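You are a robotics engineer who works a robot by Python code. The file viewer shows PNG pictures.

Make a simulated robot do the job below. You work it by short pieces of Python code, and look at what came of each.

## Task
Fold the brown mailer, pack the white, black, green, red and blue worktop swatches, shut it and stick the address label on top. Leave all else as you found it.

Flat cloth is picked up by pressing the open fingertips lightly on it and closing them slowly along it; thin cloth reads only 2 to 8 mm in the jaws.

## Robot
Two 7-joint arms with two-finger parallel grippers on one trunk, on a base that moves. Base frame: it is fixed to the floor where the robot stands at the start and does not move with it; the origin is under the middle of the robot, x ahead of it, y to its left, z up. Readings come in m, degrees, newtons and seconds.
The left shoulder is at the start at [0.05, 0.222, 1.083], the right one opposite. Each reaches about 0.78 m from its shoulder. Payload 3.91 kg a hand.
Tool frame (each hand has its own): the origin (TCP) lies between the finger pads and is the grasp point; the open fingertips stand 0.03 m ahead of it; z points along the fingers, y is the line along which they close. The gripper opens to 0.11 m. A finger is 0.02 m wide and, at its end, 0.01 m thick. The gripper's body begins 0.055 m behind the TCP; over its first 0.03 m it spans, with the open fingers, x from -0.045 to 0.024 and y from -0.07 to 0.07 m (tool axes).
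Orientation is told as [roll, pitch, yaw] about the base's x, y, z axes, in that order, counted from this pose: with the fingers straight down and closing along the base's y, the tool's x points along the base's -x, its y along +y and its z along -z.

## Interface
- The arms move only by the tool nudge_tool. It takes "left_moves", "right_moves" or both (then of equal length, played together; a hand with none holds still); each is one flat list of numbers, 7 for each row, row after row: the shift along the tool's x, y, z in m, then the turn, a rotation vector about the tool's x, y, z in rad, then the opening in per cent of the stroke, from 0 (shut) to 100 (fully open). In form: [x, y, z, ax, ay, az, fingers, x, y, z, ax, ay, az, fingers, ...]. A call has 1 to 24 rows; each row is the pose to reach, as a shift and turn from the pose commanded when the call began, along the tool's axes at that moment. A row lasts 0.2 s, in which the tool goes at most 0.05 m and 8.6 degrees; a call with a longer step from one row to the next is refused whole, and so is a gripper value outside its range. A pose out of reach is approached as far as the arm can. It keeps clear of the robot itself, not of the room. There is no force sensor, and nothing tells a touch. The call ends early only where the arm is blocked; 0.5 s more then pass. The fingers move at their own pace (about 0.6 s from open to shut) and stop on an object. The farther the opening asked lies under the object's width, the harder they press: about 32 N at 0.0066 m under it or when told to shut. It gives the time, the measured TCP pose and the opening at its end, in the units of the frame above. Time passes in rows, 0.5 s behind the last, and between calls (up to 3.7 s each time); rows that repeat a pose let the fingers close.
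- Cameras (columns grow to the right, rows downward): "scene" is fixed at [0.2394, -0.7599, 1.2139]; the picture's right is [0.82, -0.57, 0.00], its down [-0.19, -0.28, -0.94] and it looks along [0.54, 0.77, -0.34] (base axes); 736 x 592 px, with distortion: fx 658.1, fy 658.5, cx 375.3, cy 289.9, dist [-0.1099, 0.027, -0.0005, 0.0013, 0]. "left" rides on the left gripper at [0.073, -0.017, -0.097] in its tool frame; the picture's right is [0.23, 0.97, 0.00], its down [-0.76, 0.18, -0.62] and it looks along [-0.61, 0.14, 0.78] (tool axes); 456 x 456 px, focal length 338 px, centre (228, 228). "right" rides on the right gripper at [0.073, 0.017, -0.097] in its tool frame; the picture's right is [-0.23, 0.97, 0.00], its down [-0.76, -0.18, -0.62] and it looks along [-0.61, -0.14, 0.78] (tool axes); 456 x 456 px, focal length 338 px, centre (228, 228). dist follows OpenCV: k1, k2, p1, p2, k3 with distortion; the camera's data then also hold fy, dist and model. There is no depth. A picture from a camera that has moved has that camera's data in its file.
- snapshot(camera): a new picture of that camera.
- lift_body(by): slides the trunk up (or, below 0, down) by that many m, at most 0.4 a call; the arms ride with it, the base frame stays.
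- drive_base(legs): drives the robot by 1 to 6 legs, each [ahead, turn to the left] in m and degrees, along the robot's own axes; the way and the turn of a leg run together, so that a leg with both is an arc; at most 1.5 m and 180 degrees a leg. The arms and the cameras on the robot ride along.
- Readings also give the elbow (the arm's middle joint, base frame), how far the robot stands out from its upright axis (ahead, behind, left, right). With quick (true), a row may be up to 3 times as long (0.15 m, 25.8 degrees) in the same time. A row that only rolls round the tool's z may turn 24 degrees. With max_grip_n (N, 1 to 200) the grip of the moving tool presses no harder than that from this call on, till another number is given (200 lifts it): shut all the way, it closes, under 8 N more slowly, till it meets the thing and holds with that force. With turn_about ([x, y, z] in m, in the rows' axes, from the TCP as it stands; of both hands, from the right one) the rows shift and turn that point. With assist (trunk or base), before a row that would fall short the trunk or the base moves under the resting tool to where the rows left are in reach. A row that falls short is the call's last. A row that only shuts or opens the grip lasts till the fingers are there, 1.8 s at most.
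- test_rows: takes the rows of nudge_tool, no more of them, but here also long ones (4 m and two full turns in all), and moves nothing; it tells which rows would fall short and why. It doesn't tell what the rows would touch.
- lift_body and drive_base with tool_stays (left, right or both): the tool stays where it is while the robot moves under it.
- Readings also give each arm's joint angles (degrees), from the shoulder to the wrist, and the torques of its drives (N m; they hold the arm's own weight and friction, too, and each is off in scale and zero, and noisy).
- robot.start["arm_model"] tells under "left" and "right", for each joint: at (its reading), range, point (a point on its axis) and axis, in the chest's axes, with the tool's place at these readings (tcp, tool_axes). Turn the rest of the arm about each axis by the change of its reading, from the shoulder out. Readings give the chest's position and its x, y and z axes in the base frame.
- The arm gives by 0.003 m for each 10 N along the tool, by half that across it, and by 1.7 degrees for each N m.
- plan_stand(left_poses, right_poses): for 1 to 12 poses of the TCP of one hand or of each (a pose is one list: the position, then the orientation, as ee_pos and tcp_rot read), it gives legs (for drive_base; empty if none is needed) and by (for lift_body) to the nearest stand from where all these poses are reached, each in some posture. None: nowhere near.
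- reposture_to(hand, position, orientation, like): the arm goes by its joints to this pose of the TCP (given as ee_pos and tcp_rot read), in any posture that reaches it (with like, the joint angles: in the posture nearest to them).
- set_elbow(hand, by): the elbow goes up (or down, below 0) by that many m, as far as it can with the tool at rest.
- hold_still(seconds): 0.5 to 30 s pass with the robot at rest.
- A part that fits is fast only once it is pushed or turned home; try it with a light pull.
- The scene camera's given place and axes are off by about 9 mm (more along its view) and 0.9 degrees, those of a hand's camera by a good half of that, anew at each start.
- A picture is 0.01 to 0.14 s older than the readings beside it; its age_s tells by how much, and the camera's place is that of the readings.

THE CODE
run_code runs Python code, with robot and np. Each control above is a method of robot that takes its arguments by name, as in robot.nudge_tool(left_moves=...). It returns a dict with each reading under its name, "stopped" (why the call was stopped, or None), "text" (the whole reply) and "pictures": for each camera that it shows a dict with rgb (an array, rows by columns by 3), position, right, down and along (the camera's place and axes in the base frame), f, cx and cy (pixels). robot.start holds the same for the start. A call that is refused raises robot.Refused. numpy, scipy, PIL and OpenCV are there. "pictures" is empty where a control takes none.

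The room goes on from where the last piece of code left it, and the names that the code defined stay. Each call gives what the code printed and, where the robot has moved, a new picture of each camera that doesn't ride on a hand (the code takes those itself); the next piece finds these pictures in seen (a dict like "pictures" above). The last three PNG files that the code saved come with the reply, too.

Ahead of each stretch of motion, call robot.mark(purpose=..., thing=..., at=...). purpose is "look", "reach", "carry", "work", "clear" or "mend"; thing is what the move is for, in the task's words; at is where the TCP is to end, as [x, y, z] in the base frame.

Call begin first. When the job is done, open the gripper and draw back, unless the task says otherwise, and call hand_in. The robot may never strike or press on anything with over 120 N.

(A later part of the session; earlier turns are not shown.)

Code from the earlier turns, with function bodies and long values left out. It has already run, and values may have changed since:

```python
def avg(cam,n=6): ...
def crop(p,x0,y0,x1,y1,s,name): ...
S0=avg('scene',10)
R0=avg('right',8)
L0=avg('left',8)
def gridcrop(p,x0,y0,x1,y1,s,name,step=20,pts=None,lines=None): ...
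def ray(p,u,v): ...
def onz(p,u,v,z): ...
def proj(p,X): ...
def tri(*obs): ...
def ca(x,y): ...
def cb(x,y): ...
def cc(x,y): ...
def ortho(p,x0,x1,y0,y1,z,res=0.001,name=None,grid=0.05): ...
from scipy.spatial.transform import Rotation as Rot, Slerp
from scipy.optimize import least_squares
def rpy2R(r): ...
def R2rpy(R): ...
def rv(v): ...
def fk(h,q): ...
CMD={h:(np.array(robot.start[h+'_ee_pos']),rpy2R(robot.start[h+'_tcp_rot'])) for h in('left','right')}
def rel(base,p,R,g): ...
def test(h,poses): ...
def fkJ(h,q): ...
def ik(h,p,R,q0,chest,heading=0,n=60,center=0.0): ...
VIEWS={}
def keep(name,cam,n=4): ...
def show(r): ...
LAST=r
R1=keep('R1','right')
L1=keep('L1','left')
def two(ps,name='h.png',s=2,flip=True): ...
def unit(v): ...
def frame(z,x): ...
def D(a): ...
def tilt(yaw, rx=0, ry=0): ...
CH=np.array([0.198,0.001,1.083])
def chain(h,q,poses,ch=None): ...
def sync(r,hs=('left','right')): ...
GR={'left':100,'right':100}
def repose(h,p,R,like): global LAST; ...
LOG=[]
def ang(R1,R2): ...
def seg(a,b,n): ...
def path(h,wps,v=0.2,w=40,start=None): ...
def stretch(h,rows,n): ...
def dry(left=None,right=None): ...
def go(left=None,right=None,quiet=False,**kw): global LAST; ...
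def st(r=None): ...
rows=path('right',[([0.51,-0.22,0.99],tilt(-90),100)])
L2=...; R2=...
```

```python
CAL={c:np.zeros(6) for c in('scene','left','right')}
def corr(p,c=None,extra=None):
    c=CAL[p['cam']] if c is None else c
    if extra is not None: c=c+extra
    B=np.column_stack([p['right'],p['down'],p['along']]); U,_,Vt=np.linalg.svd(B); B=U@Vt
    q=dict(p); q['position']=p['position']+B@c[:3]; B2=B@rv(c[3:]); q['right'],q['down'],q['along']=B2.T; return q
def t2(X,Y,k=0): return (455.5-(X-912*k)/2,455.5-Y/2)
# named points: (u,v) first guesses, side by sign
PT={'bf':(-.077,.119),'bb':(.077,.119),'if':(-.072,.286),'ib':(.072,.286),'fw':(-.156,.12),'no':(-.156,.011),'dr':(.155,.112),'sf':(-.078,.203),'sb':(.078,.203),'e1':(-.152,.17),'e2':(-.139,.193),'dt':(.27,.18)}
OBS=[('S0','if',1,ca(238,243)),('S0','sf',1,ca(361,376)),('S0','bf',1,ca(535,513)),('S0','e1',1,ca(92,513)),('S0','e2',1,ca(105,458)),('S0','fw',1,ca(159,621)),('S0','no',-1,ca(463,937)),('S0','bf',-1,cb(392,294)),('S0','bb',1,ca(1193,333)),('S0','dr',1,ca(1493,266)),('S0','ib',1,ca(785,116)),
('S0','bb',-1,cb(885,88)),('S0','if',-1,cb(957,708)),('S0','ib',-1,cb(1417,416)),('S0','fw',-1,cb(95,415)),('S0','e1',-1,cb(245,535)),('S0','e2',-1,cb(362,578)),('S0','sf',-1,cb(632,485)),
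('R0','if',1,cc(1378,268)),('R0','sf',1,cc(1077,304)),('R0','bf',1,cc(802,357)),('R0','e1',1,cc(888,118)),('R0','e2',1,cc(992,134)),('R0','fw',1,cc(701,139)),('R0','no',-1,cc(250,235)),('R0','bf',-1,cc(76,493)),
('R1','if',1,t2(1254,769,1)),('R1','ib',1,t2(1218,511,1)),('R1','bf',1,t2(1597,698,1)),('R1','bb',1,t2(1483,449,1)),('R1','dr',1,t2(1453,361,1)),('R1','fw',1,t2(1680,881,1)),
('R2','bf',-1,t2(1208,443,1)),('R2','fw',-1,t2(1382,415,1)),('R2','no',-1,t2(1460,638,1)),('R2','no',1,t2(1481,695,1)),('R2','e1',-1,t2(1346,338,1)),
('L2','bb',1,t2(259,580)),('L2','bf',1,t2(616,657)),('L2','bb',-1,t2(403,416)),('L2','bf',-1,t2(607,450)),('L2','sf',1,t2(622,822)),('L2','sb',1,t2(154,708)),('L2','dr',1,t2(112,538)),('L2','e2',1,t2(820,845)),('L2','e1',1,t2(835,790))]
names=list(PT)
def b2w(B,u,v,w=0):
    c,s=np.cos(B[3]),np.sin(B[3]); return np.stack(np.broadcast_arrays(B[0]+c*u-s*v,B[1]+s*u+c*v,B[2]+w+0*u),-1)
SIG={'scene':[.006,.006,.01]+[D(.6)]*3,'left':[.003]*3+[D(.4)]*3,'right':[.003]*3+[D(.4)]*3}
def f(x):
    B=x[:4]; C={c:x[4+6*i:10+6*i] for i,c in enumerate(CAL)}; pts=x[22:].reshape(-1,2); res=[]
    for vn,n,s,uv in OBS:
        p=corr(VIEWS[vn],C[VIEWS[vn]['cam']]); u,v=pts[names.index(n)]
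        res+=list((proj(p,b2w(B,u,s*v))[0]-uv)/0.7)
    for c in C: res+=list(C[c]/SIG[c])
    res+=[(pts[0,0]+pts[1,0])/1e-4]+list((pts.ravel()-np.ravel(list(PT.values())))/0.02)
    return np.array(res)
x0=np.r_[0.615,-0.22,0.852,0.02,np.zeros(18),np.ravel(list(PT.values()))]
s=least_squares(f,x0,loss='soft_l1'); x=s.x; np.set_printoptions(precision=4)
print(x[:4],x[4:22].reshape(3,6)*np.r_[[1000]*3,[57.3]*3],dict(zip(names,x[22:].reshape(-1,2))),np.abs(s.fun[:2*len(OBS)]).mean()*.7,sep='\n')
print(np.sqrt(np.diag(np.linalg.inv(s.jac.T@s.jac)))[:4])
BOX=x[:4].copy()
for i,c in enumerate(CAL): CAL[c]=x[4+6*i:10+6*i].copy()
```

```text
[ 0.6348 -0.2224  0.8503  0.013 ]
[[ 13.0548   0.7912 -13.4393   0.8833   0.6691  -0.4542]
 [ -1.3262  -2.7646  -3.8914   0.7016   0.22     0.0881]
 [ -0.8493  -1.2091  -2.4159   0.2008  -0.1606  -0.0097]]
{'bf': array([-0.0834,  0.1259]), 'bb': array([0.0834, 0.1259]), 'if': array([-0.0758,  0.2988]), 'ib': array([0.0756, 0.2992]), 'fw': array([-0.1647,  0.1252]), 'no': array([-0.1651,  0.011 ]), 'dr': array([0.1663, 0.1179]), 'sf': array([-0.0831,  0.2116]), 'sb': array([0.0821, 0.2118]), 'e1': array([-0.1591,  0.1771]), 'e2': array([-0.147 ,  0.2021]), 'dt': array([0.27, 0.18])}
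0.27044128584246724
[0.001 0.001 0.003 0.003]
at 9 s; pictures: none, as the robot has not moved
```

```python
from scipy.ndimage import map_coordinates, gaussian_filter1d
# lines: name, axis (0: u const, 1: v const), value, ranges, kind (+1/-1 edge with outside toward that sign, 0 crease), signs
LN={'uf':(0,-.165,[(.02,.11),(-.11,-.02)],-1,(1,)),'a':(0,.0834,[(-.11,.11)],0,(1,-1)),'ul':(0,.1665,[(-.1,.1)],0,(1,)),'uk':(0,.322,[(-.1,.1)],0,(1,)),'ut':(0,.397,[(-.08,.08)],1,(1,)),
'ui':(0,.0757,[(.225,.29),(-.29,-.225)],1,(1,-1)),'b':(1,.127,[(-.018,.018),(.065,.078),(-.078,-.065)],0,(1,-1)),'be':(1,.125,[(.095,.155),(-.155,-.095)],0,(1,-1)),'ve':(1,.202,[(.095,.14),(-.14,-.095)],1,(1,-1)),
'vi':(1,.299,[(-.02,.02)],1,(1,-1)),'vl':(1,.118,[(.18,.31)],0,(1,-1)),'vd':(1,.19,[(.245,.28)],1,(1,-1)),'vt':(1,.111,[(.33,.37)],1,(1,-1)),'s1':(1,.2118,[(-.07,.07)],0,(1,-1)),'s2':(1,.218,[(-.07,.07)],0,(1,-1))}
LV={k:v[1] for k,v in LN.items()}
def measure(vn,B,win):
    p=corr(VIEWS[vn]); im=p['rgb'].astype(float); br=(im[...,0]-im[...,2]); gr=im.mean(2); out=[]
    for k,(ax,_,rg,kind,sg) in LN.items():
        for s_ in sg:
            for lo,hi in rg:
                for t in np.arange(lo+.004,hi-.003,.008):
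                    w=win if k not in('s1','s2') else 0.0028
                    d=np.arange(-w,w+1e-6,.0002); c=s_*(LV[k]+d); tt=t+np.linspace(-.004,.004,9)
                    Cc,T=np.meshgrid(c,tt); W=b2w(B,Cc,T) if ax==0 else b2w(B,T,Cc)
                    uv=proj(p,W.reshape(-1,3))
                    if uv.min()<1 or uv[:,0].max()>im.shape[1]-2 or uv[:,1].max()>im.shape[0]-2 or ((W[0,0]-p['position'])@p['along'])<0: continue
                    b_=map_coordinates(br,uv.T[::-1],order=1).reshape(Cc.shape); g_=map_coordinates(gr,uv.T[::-1],order=1).reshape(Cc.shape).mean(0)
                    if kind==0:
                        if b_.min()<25: continue
                        g2=gaussian_filter1d(g_-np.linspace(g_[:3].mean(),g_[-3:].mean(),len(d)),2); i=g2.argmin()
                        if g2[i]>-3 or i<3 or i>len(d)-4: continue
                        ww=np.clip(-g2+g2[i]*.5,0,None); dd=(ww*d).sum()/ww.sum()
                    else:
                        bm=b_.mean(0)[::kind]; dk=d[::kind]
                        if b_[:,::kind][:,:4].min()<35 or bm[-4:].max()>15: continue
                        th=(bm[:4].mean()+bm[-4:].mean())/2; i=np.argmax(bm<th); dd=dk[i-1]+(dk[i]-dk[i-1])*(bm[i-1]-th)/(bm[i-1]-bm[i])
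                    cc_=s_*(LV[k]+dd); X=b2w(B,np.array(cc_),t) if ax==0 else b2w(B,np.array(t),cc_)
                    q=proj(p,X)[0]; X2=b2w(B,np.array(cc_+.001),t) if ax==0 else b2w(B,np.array(t),cc_+.001)
                    X3=b2w(B,np.array(cc_),t+.001) if ax==0 else b2w(B,np.array(t+.001),cc_)
                    e1=proj(p,X2)[0]-q; e2=unit(proj(p,X3)[0]-q); ppm=abs(e1[0]*e2[1]-e1[1]*e2[0])
                    o,dr=ray(p,*q); Bm=np.column_stack([p['right'],p['down'],p['along']])
                    out.append((list(LN).index(k),ax,s_,*(Bm.T@dr),ppm))
    return np.array(out)
FT={'right':[(105.2,192.2),(123.5,225.8),(361.2,138.3),(361.3,180.8)],'left':[(102.4,139.8),(102.4,181),(356.7,193.8),(338.2,226.5)]}
def nomcam(h):
    s=1 if h=='right' else -1
    B=np.column_stack([[-.2268*s,.974,0],[-.7612,-.1775*s,-.6237],[-.6075,-.1414*s,.7816]])
    return dict(position=np.array([.073,.0176*s,-.0976]),right=B[:,0],down=B[:,1],along=B[:,2],f=338.2,cx=228,cy=228,cam=h)
# points seen twice: swatch top corners (L0, L1)
def l0(X,Y): return (X/2-.5,Y/2-.5)
XP=[[('L0',l0(435,492)),('L1',t2(386,738))],[('L0',l0(487,548)),('L1',t2(327,639))],[('L0',l0(607,486)),('L1',t2(147,748))],[('L0',l0(558,426)),('L1',t2(196,870))],[('L0',l0(642,622)),('L1',t2(132,508))],[('L0',l0(575,599)),('L1',t2(216,545))],[('L0',l0(238,573)),('L1',t2(660,697))],
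[('S0',(230+778/6-.5,105+1050/6-.5)),('R1',t2(1100,350,1))],[('S0',(230+54/6-.5,105+785/6-.5)),('L1',t2(352,346))],[('S0',(80+530/6-.5,215+130/6-.5)),('L1',t2(660,697))],[('S0',(80+593/6-.5,215+190/6-.5)),('L1',t2(886,767))]]
VN=['S0','R0','R1','R2','L2']
def solve(M):
    nl=len(LN); hv=[v for v in VN+['L0','L1'] if v!='S0']
    def f(x):
        B=x[:4]; C={c:x[4+6*i:10+6*i] for i,c in enumerate(CAL)}; lv=x[22:22+nl]; ft=x[22+nl:25+nl]; ex=dict(zip(hv,x[25+nl:].reshape(-1,6))); res=[]
        cam={v:corr(VIEWS[v],C[VIEWS[v]['cam']],ex.get(v)) for v in VN+['L0','L1']}
        for vn,m in M.items():
            p=cam[vn]; d=m[:,3:6]@np.array([p['right'],p['down'],p['along']]); X=p['position']+d*((B[2]-p['position'][2])/d[:,2])[:,None]-B[:3]
            c,s=np.cos(B[3]),np.sin(B[3]); uv=np.stack([c*X[:,0]+s*X[:,1],-s*X[:,0]+c*X[:,1]],1)
            e=(uv[np.arange(len(m)),m[:,1].astype(int)]*m[:,2]-lv[m[:,0].astype(int)])*1000
            res+=list(e/np.hypot(.4,.5/m[:,6]))
        for c in C: res+=list(C[c]/SIG[c])
        for h in FT:
            res+=list(((proj(corr(nomcam(h),C[h]),[[ft[2]+sx*ft[0],sy*.0551,ft[1]] for sy in(-1,1) for sx in(1,-1)])-FT[h])/.5).ravel())
        res+=[(ft[0]-.01)/.001,(ft[1]-.03)/.003,ft[2]/.0005]+list((lv-[v[1] for v in LN.values()])/.02)
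        for v in hv: res+=list(ex[v]/np.r_[[.0006]*3,[D(.08)]*3])
        for ob in XP:
            X,_=tri(*[(cam[v],*q) for v,q in ob])
            for v,q in ob: res+=list((proj(cam[v],X)[0]-q)/.8)
        return np.array(res)
    x0=np.r_[BOX,np.ravel(list(CAL.values())),list(LV.values()),.01,.029,0,np.zeros(6*len(hv))]
    s=least_squares(f,x0,loss='soft_l1',x_scale=.001); x=s.x
    BOX[:]=x[:4]
    for i,c in enumerate(CAL): CAL[c]=x[4+6*i:10+6*i].copy()
    for i,k in enumerate(LV): LV[k]=x[22+i]
    print(BOX,np.sqrt(np.diag(np.linalg.inv(s.jac.T@s.jac)))[:4],'ft',x[22+nl:25+nl],'mean res',np.abs(s.fun).mean(),{v:len(m) for v,m in M.items()})
    return x
for win in(.009,.005,.004):
    x=solve({v:measure(v,BOX,win) for v in VN})
print(x[4:22].reshape(3,6)*np.r_[[1000]*3,[57.3]*3]); print({k:round(v,4) for k,v in LV.items()}); print(x[25+len(LN):].reshape(-1,6)*np.r_[[1000]*3,[57.3]*3])
ortho(corr(S0),0.38,1.12,-0.6,0.8,BOX[2],0.0008,'a.png')
ortho(corr(L2),0.44,0.84,-0.3,0.1,BOX[2],0.0003,'b.png');
```

```text
[ 0.6335 -0.221   0.8544  0.0116] [0.0008 0.0009 0.0016 0.0017] ft [ 0.0097  0.028  -0.0002] mean res 0.33090396636877556 {'S0': 341, 'R0': 85, 'R1': 139, 'R2': 52, 'L2': 207}
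[ 0.6336 -0.2211  0.8545  0.0114] [0.0008 0.0009 0.0016 0.0017] ft [ 0.0097  0.0279 -0.0001] mean res 0.27609741803986715 {'S0': 343, 'R0': 87, 'R1': 143, 'R2': 61, 'L2': 199}
[ 0.6336 -0.2211  0.8545  0.0113] [0.0008 0.0009 0.0017 0.0017] ft [ 0.0097  0.0278 -0.    ] mean res 0.26167802818312846 {'S0': 323, 'R0': 87, 'R1': 144, 'R2': 61, 'L2': 171}
[[11.0671 -1.2382 -7.961   0.934   0.7312 -0.4278]
 [-1.4818 -0.9422 -3.5052  0.267   0.2337 -0.015 ]
 [-1.6004 -1.4346 -2.9548 -0.0892 -0.1765  0.1252]]
{'uf': np.float64(-0.1639), 'a': np.float64(0.0807), 'ul': np.float64(0.1633), 'uk': np.float64(0.3214), 'ut': np.float64(0.397), 'ui': np.float64(0.077), 'b': np.float64(0.1272), 'be': np.float64(0.124), 've': np.float64(0.2013), 'vi': np.float64(0.2971), 'vl': np.float64(0.1162), 'vd': np.float64(0.1903), 'vt': np.float64(0.1129), 's1': np.float64(0.2097), 's2': np.float64(0.2164)}
[[ 0.3649  0.318   0.3208 -0.0472  0.0325  0.0087]
 [-0.5089  0.1443 -0.1955  0.0222 -0.0219  0.0067]
 [ 0.3612  0.147  -0.1424 -0.0118 -0.0027  0.0325]
 [-0.5583 -0.6619 -0.2251  0.025  -0.0175  0.0186]
 [ 0.0918  0.0787 -0.064  -0.0077  0.0075  0.0113]
 [-0.0136 -0.3265  0.0481  0.0248  0.0008 -0.0103]]
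at 9 s; pictures: a.png, b.png
```

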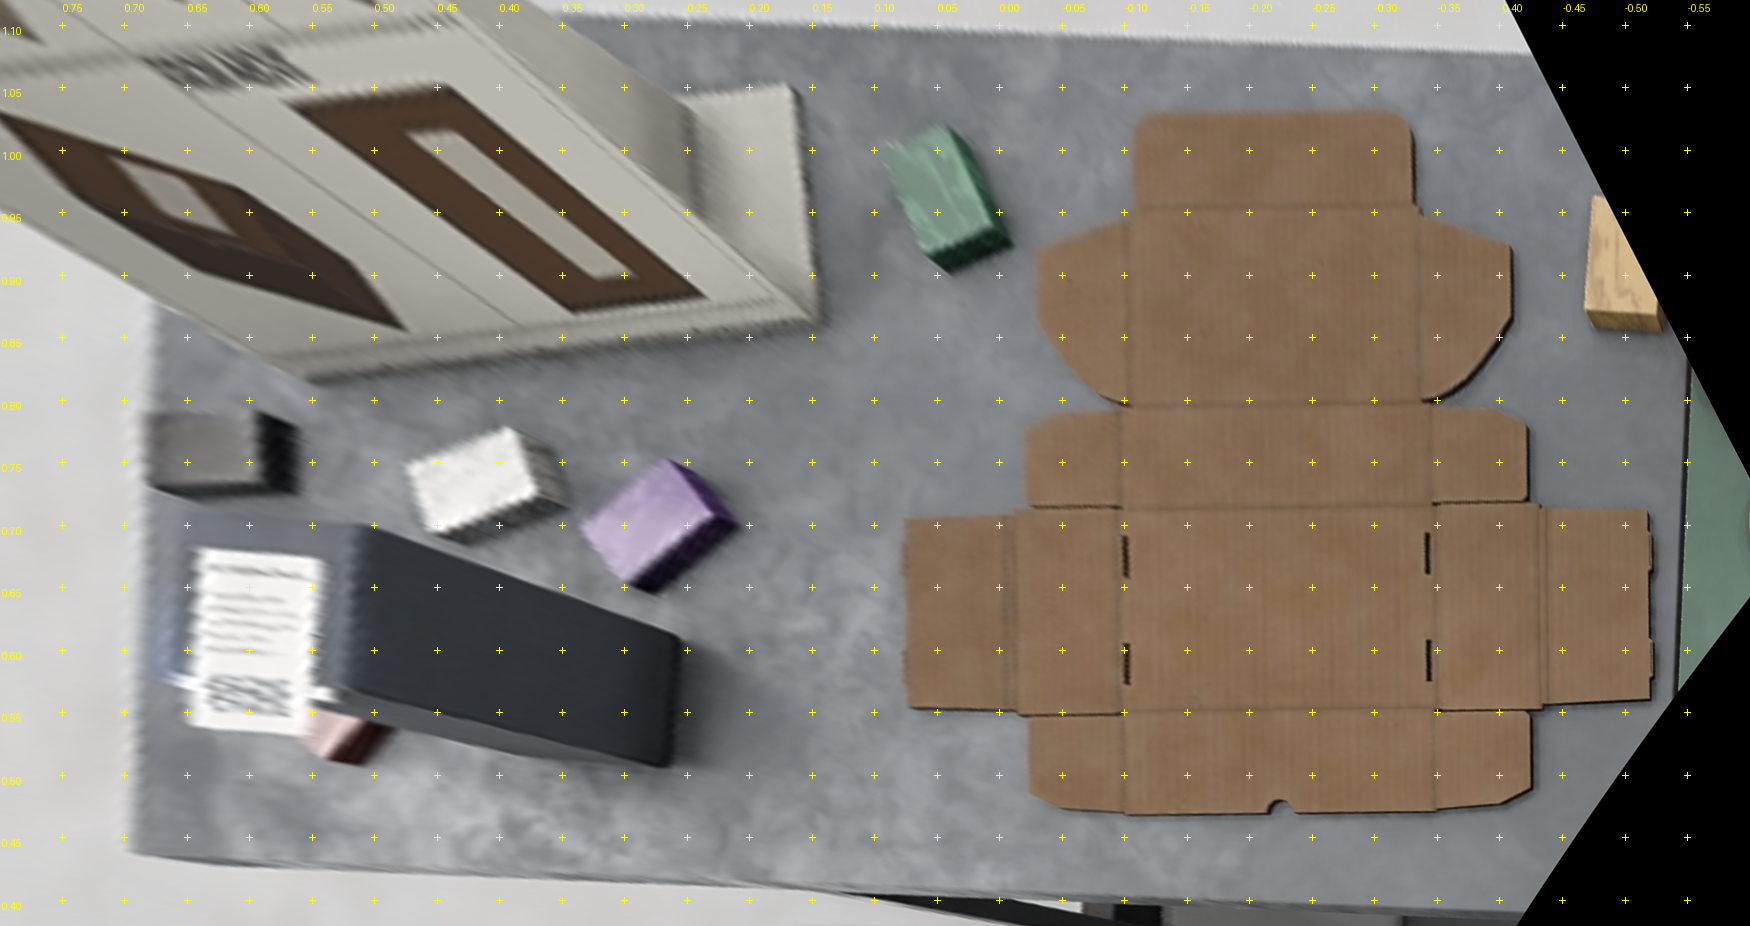

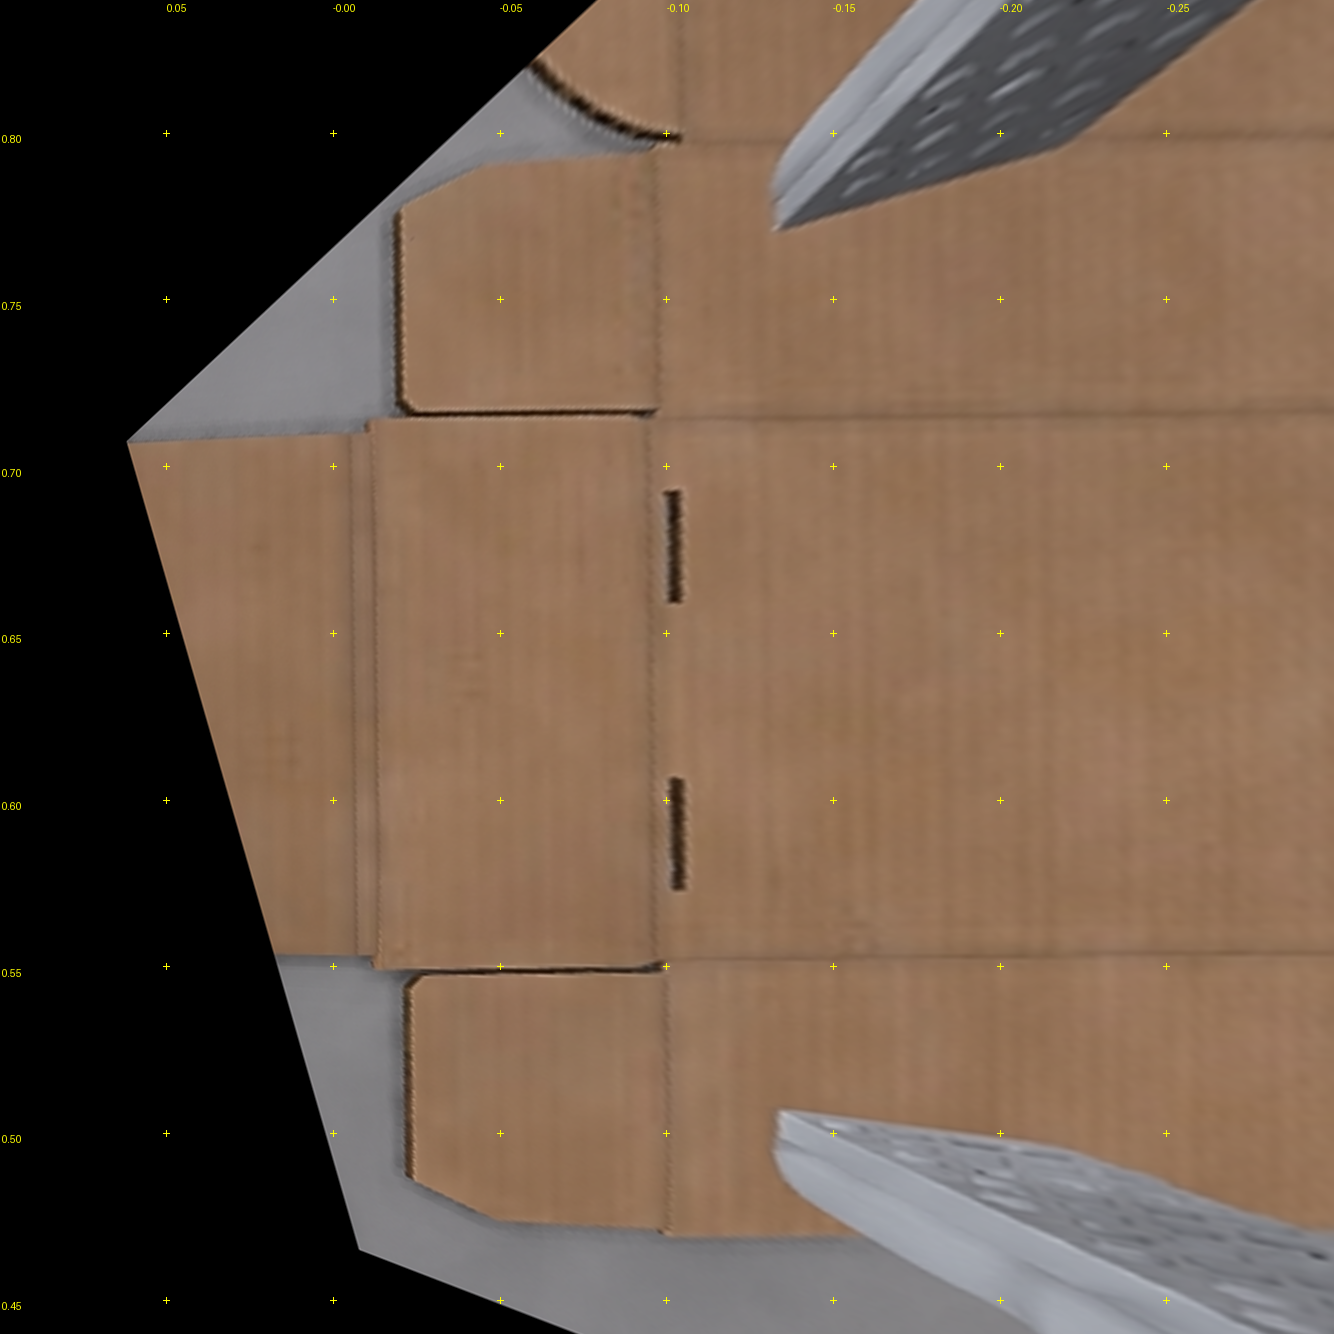

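```python
ZT=0.028
def Rb(): return rv([0,0,BOX[3]])
def bw(u,v,w=0): return b2w(BOX,np.array(float(u)),v,w)     # w above the board's top face
def at(P,R,pt): return np.array(P)-R@np.array(pt)           # TCP so that tool point pt lies at P
Rh=Rb()@tilt(-90,-30); Ph=at(bw(0,0.19,-0.003),Rh,[.0097,0,ZT])
Rr=Rb()@tilt(-90,0,-2.5); TIP=[0,-.0551,ZT]; Pr=at(bw(-.171,.035,-0.003),Rr,TIP)
l=path('left',[(Ph+[0,0,.025],Rh,75),(Ph+[0,0,.006],None,None,1),(Ph,None,None,2)],v=.15)
r=path('right',[(Pr+[0,0,.025],Rr,100),(Pr+[0,0,.006],None,None,1),(Pr,None,None,2)],v=.15)
print(Ph,Pr)
if 'short' not in dry(l,r):
    robot.mark(purpose='reach',thing='brown mailer',at=Pr.tolist())
    go(l,r); R3=keep('R3','right');L3=keep('L3','left'); two([L3,R3])
```

```text
[ 0.6314 -0.0255  0.8806] [ 0.5161 -0.1874  0.8819]
dry 7 rows: every row is in reach
left [0.632, -0.0235, 0.8843] [0.0, -30.2, -89.4] w 0.0821 err mm [0.6 2.  3.7] deg [-0.2 -0.  -0. ] q [81, 26, -85, 98, 92, -63, -20] tq [10.2, -0.76, 3.24, -0.49, -0.21, 0.3, 0.08]
right [0.5177, -0.187, 0.8821] [2.3, 0.1, -89.5] w 0.1098 err mm [1.6 0.4 0.2] deg [ 0.1  0.2 -0.1] q [99, 57, -102, 135, -93, 82, -13] tq [7.17, -1.66, 4.2, 0.33, 0.23, 0.01, -0.13]
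t 10.1 chest [0.1983, 0.0009, 1.0849]
at 10 s; pictures: scene, h.png
```

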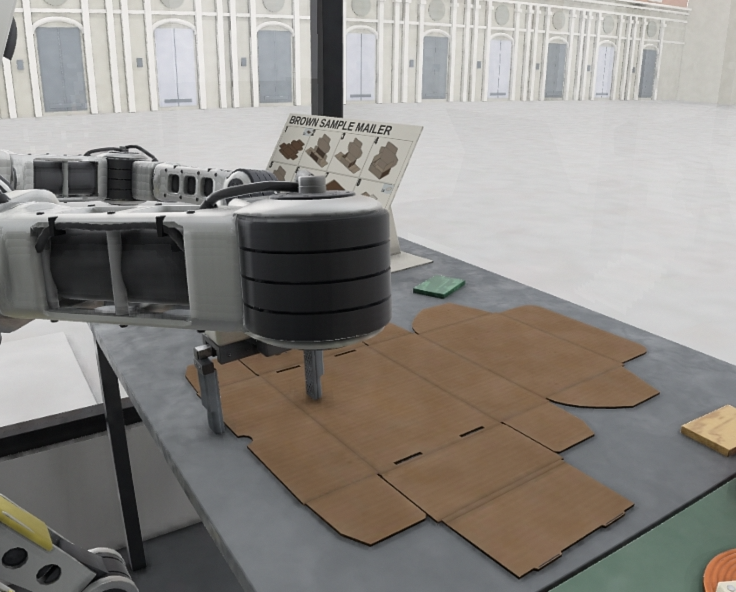

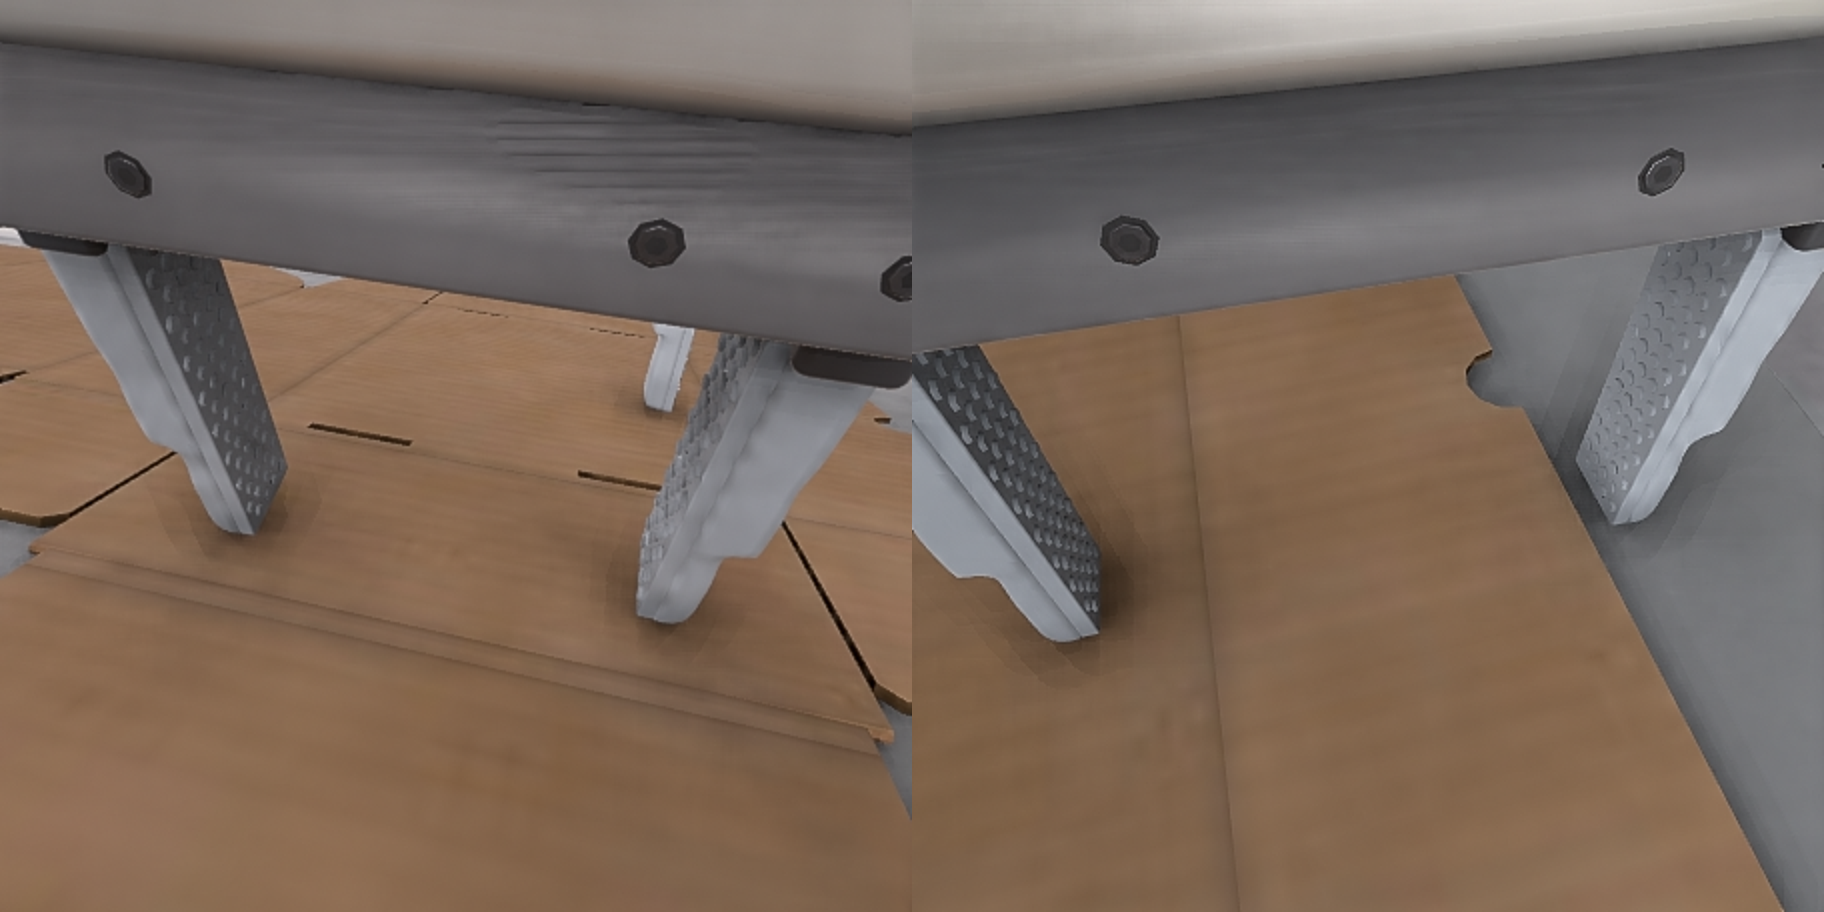

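```python
A=LV['a']; HF=-LV['uf']-A
def fw(th,r,ti): 
    R=Rb()@tilt(-90,0,-ti); return (at(bw(-A-r*np.cos(D(th)),.035,-0.003+r*np.sin(D(th))),R,TIP),R,100,1)
p0=fw(0,HF+.002,2.5); p1=fw(0,HF-.004,2.5)
wps=[(p0[0]-[0,0,.0006],)+p0[1:],(p1[0]-[0,0,.0005],)+p1[1:]]+[fw(th,HF-.0045,ti) for th,ti in((3,2.5),(8,3),(15,4),(23,6),(30,8))]
r=path('right',wps)
if 'short' not in dry(right=r):
    robot.mark(purpose='work',thing='brown mailer',at=r[-1][0].tolist())
    go(right=r); R4=keep('R4','right');L4=keep('L4','left'); two([L4,R4])
```

```text
dry 7 rows: every row is in reach
left [0.6337, -0.0236, 0.8834] [0.2, -30.2, -89.3] w 0.0817 err mm [2.3 1.9 2.8] deg [-0.2 -0.2  0.2] q [81, 26, -85, 98, 92, -64, -20] tq [10.37, -1.98, 3.13, 0.68, 0.12, -0.11, 0.16]
right [0.5357, -0.1859, 0.9268] [8.1, -0.1, -89.3] w 0.1099 err mm [0.6 1.3 0.5] deg [-0.1 -0.1  0.1] q [106, 57, -100, 134, -89, 85, -14] tq [8.49, -1.48, 4.59, -0.61, -0.12, 0.22, -0.08]
t 12.0 chest [0.1983, -0.0001, 1.0814]
at 12 s; pictures: scene, h.png
```

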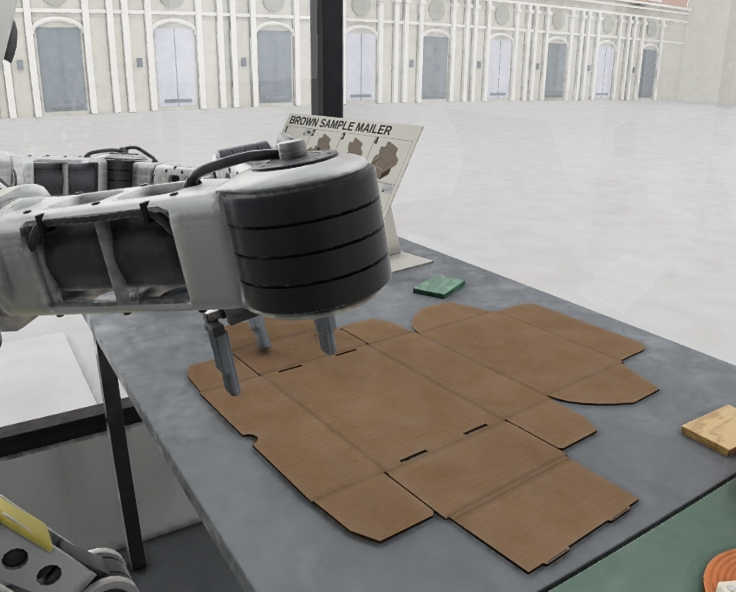

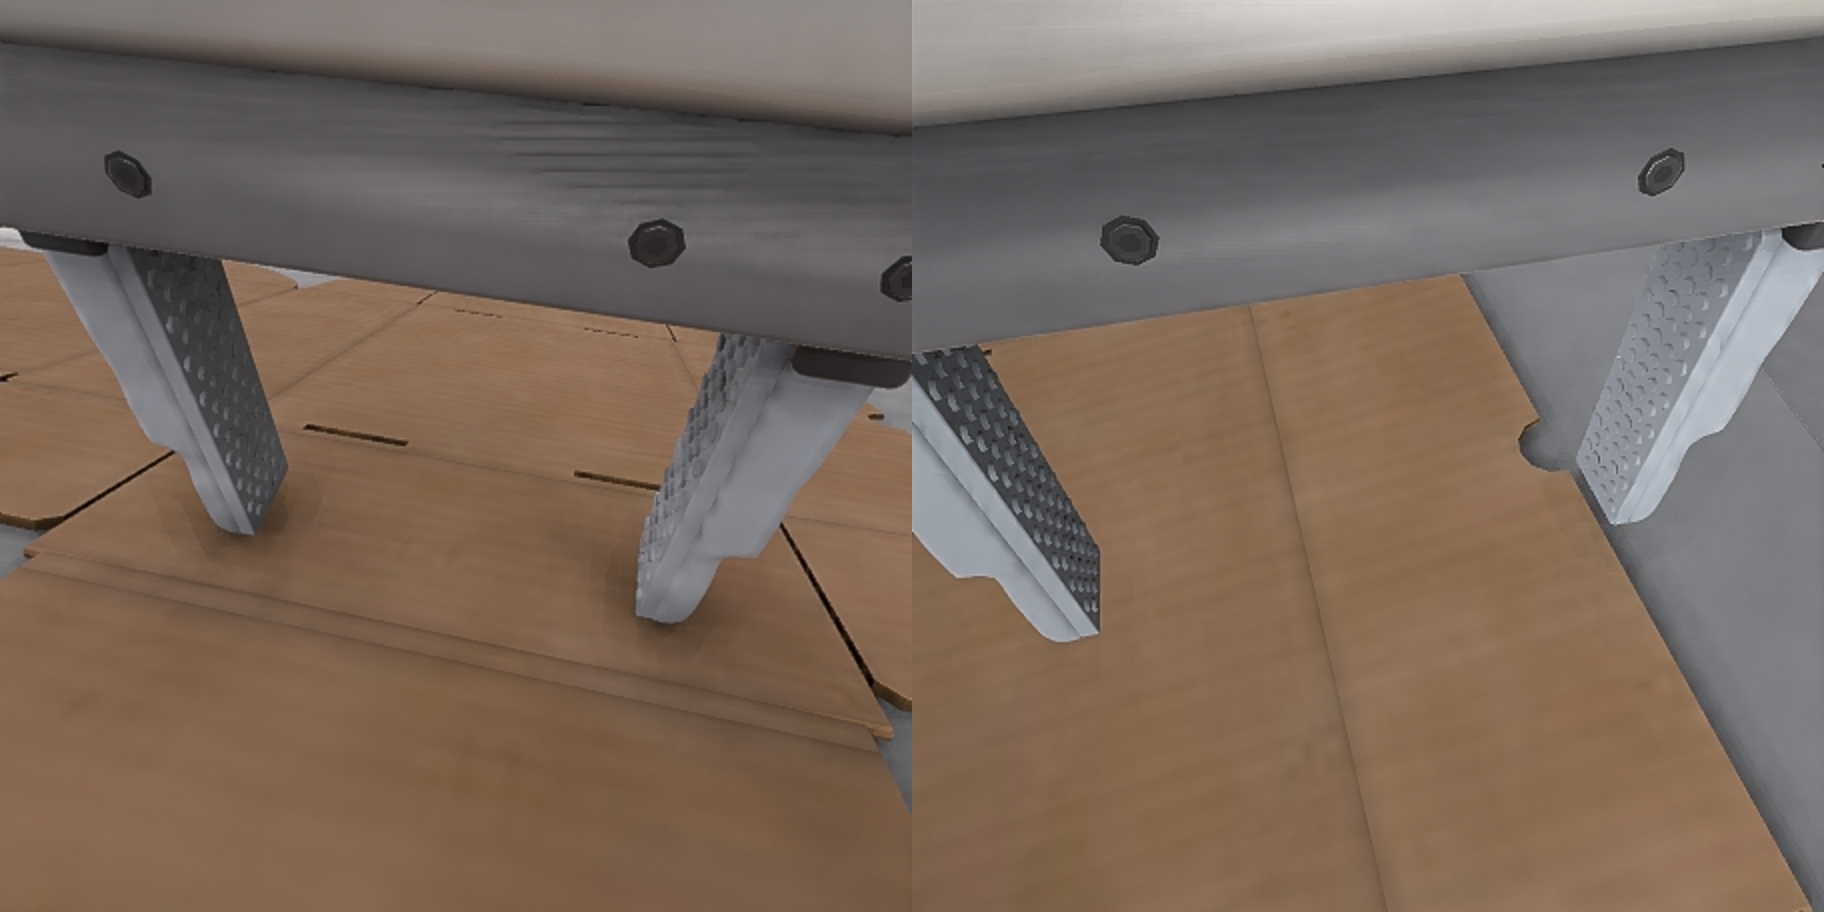

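```python
def fitflat(vns,B0,wins=(.009,.005,.004),freez=False):
    B=B0.copy()
    for win in wins:
        M={v:measure(v,B,win) for v in vns}; lv=np.array(list(LV.values()))
        def f(x):
            res=[]
            for vn,m in M.items():
                if len(m)==0: continue
                p=corr(VIEWS[vn]); z=x[2] if freez else B0[2]; d=m[:,3:6]@np.array([p['right'],p['down'],p['along']]); X=p['position']+d*((z-p['position'][2])/d[:,2])[:,None]-x[:3]
                c,s=np.cos(x[3]),np.sin(x[3]); uv=np.stack([c*X[:,0]+s*X[:,1],-s*X[:,0]+c*X[:,1]],1)
                res+=list((uv[np.arange(len(m)),m[:,1].astype(int)]*m[:,2]-lv[m[:,0].astype(int)])*1000/np.hypot(.4,.5/m[:,6]))
            return np.r_[res,(x[2]-B0[2])*100]
        s=least_squares(f,B,loss='soft_l1',x_scale=.001); B=s.x
    print(vns,B,'yaw deg',np.degrees(B[3]).round(2),'res',np.abs(s.fun).mean().round(2),[len(m) for m in M.values()]); return B
S4=keep('S4','scene')
B3=fitflat(['R3'],BOX,freez=True);fitflat(['L3'],BOX,freez=True)
B4=fitflat(['S4'],BOX); fitflat(['R4'],B4,freez=True);fitflat(['L4'],B4,freez=True)
for uv in((-.164,.035),(.045,.19),(-.045,.19)): print(uv,(b2w(B4,np.array(uv[0]),uv[1])-b2w(BOX,np.array(uv[0]),uv[1]))*1000)
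def wrench(h,r,r0=None):
    P,R,pts,J=fkJ(h,np.array(r[h+'_joint angles']))
    return J
crop(L3,100,220,180,300,10,'a.png')
```

```text
['R3'] [ 0.6488 -1.4986  0.8545  0.0116] yaw deg 0.67 res 0.0 [0]
['L3'] [ 0.635  -0.2219  0.8544  0.0133] yaw deg 0.76 res 0.14 [83]
['S4'] [ 0.6386 -0.2204  0.8545  0.0262] yaw deg 1.5 res 0.26 [277]
['R4'] [ 0.6515 -0.6512  0.8545  0.0302] yaw deg 1.73 res 0.0 [0]
['L4'] [ 0.64   -0.2209  0.8537  0.0308] yaw deg 1.77 res 0.21 [87]
(-0.164, 0.035) [ 4.5091 -1.8029  0.    ]
(0.045, 0.19) [2.1294 1.283  0.    ]
(-0.045, 0.19) [ 2.1547 -0.0646  0.    ]
at 12 s; pictures: a.png
```

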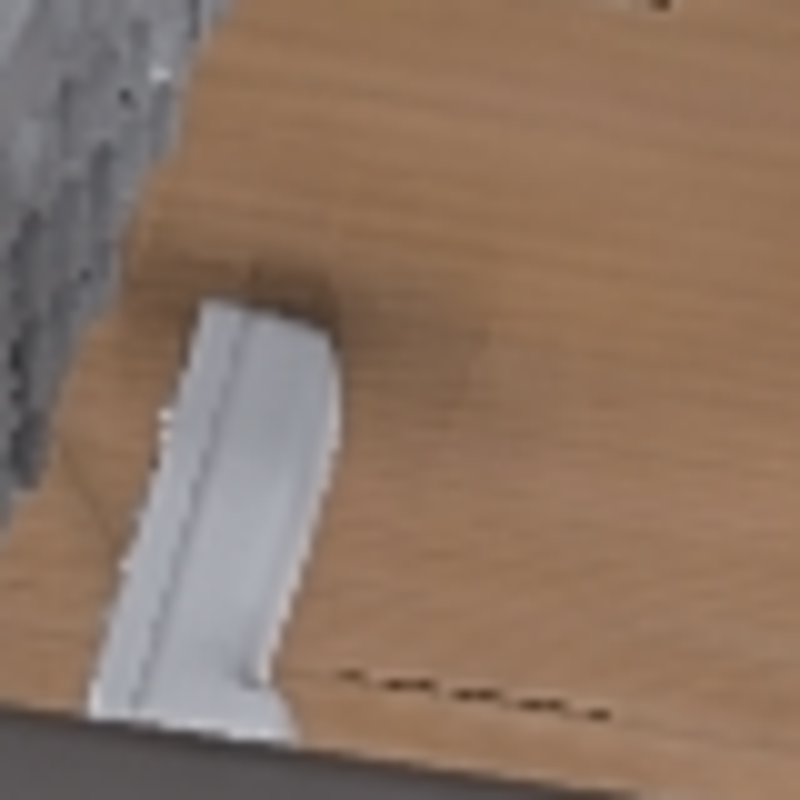

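```python
BOX[:]=B4; BOX[0]+=0.0005
VL=.085
Rr=Rb()@tilt(-90,0,-2.5); Pr=at(bw(-.169,VL,-0.0033),Rr,TIP)
r=path('right',[(Pr+[0,0,.015],Rr,100,3),(Pr+[0,0,.003],None,None,1),(Pr,None,None,1)])
l=path('left',[(CMD['left'][0]+[0.001,0.001,-.0025],None,None,3)])
if 'short' not in dry(l,r):
    robot.mark(purpose='mend',thing='brown mailer',at=Pr.tolist())
    go(l,r)
    robot.mark(purpose='work',thing='brown mailer',at=Pr.tolist())
    go(right=path('right',[(None,None,80,1)]),max_grip_n=3)
    R5=keep('R5','right');L5=keep('L5','left'); two([L5,R5])
```

```text
dry 5 rows: every row is in reach
left [0.6337, -0.0235, 0.8833] [0.1, -30.3, -89.3] w 0.0817 err mm [1.3 1.  5.2] deg [-0.3 -0.1  0.1] q [81, 26, -85, 98, 92, -63, -20] tq [8.92, -0.9, 1.99, -0.36, -0.25, -0.43, 0.0]
right [0.5229, -0.1393, 0.883] [2.8, 0.1, -88.3] w 0.1096 err mm [ 1.1 -0.8  1.4] deg [ 0.1 -0.3  0.2] q [99, 46, -102, 132, -92, 82, -6] tq [7.67, -0.48, 4.16, 0.15, 0.15, -0.05, -0.18]
t 13.2 chest [0.198, -0.0001, 1.0817]
left [0.6342, -0.0233, 0.8833] [0.2, -30.3, -89.2] w 0.0817 err mm [1.8 1.2 5.2] deg [-0.3 -0.2  0.3] q [81, 26, -85, 98, 92, -63, -20] tq [9.66, -1.11, 1.8, 0.08, 0.02, -0.49, -0.01]
right [0.519, -0.1384, 0.8825] [2.0, -0.1, -88.2] w 0.0945 err mm [-2.8  0.1  0.9] deg [-0.1  0.5  0.3] q [99, 46, -102, 132, -91, 82, -6] tq [10.1, -0.51, 5.69, -2.06, -1.35, -0.11, -0.09]
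t 18.4 chest [0.1974, 0.0009, 1.0824]
at 23 s; pictures: scene, h.png
```

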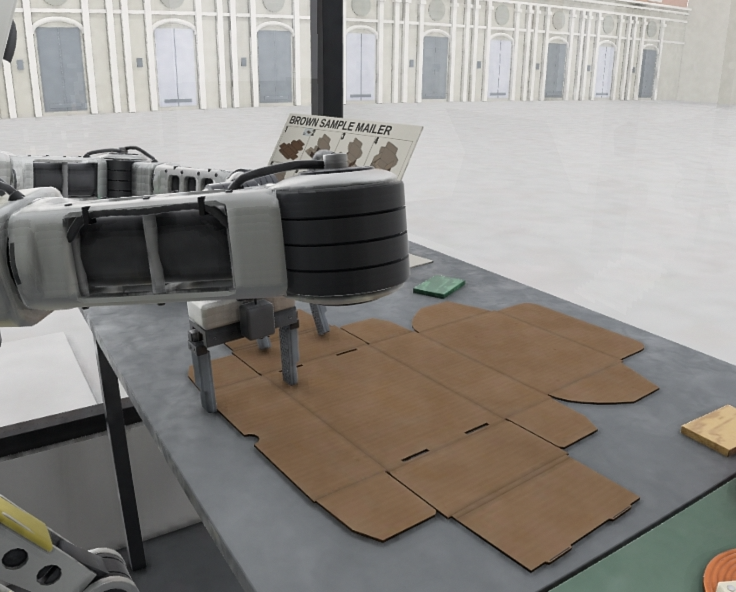

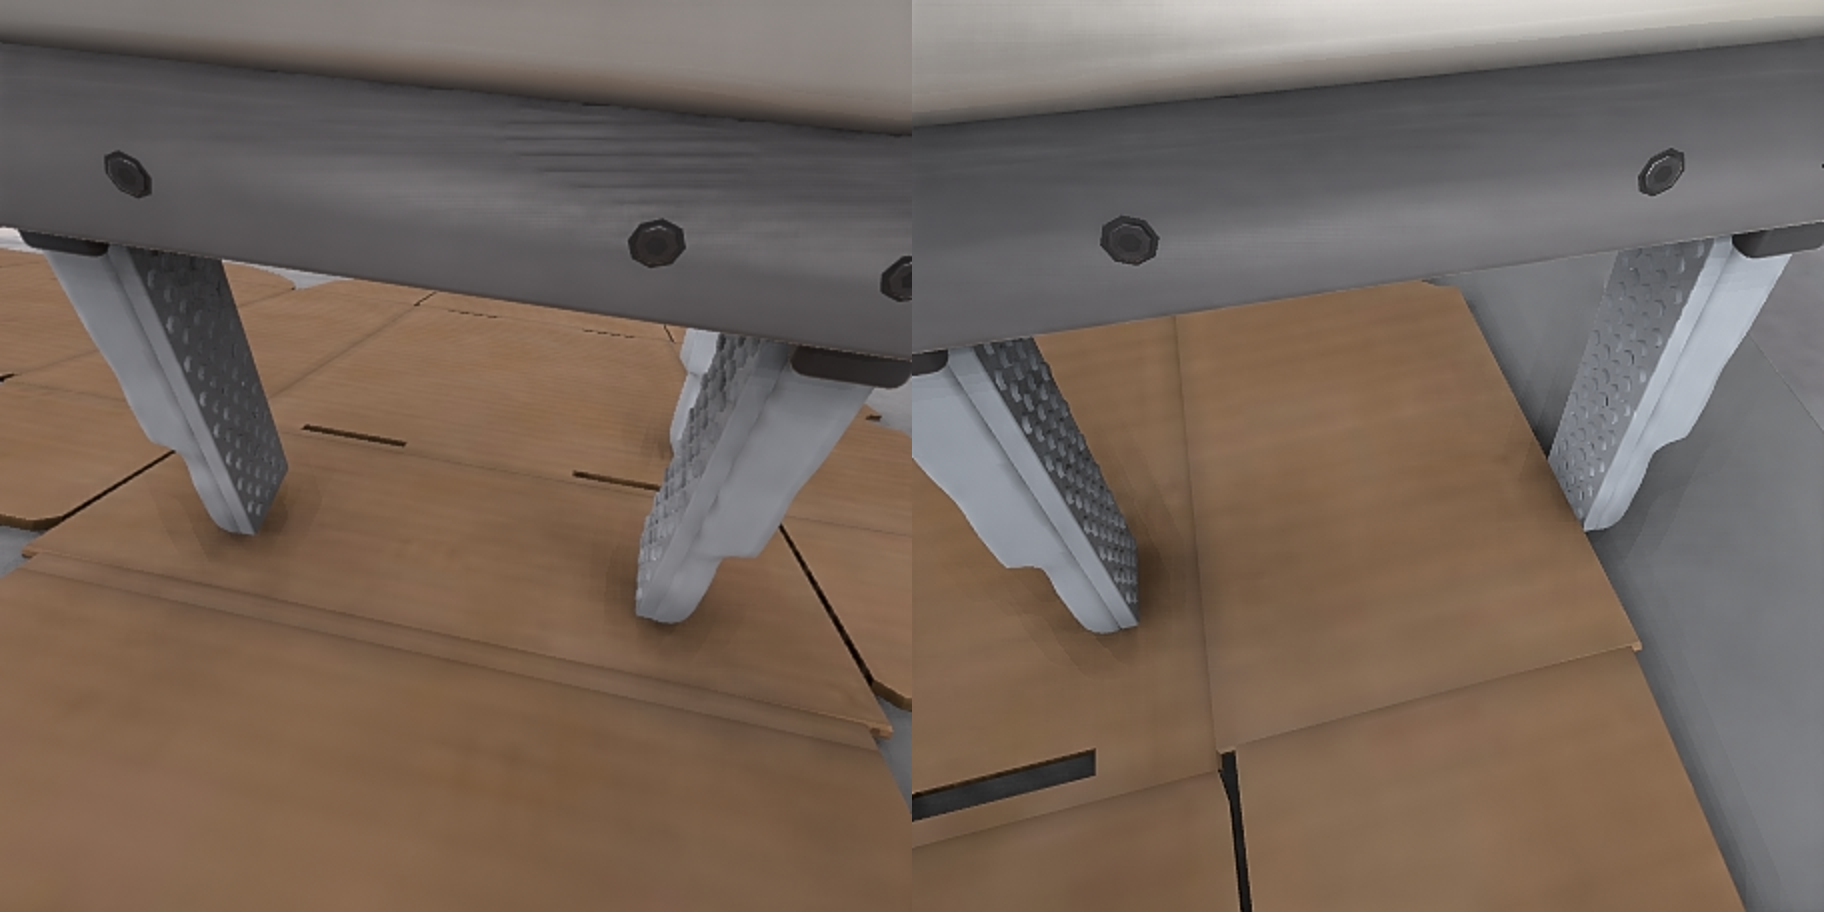

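```python
TIP2=[0,-.0472,ZT]
def fw(th,r,ti,g=80): 
    R=Rb()@tilt(-90,0,-ti); return (at(bw(-A-r*np.cos(D(th)),VL,-0.003+r*np.sin(D(th))),R,TIP2),R,g,1)
r=path('right',[fw(th,rr,ti) for th,rr,ti in((4,.080,3),(11,.0795,5),(20,.0795,7),(30,.0795,9))])
go(right=r); R6=keep('R6','right',2);L6=keep('L6','left',2); two([L6,R6])
```

```text
left [0.6354, -0.0241, 0.8832] [0.2, -30.3, -89.1] w 0.0813 err mm [3.  0.4 5.1] deg [-0.3 -0.2  0.4] q [81, 26, -85, 98, 92, -63, -21] tq [9.12, -2.56, 1.65, 1.03, 0.45, -0.49, -0.02]
right [0.5264, -0.1388, 0.9242] [8.4, -0.4, -88.0] w 0.0946 err mm [-3.2 -0.5 -2.1] deg [-0.4  0.6  0.5] q [104, 46, -98, 134, -89, 85, -5] tq [11.11, -0.95, 6.51, -3.07, -1.61, -0.74, 0.13]
t 26.3 chest [0.1976, 0.0007, 1.0824]
at 29 s; pictures: scene, h.png
```

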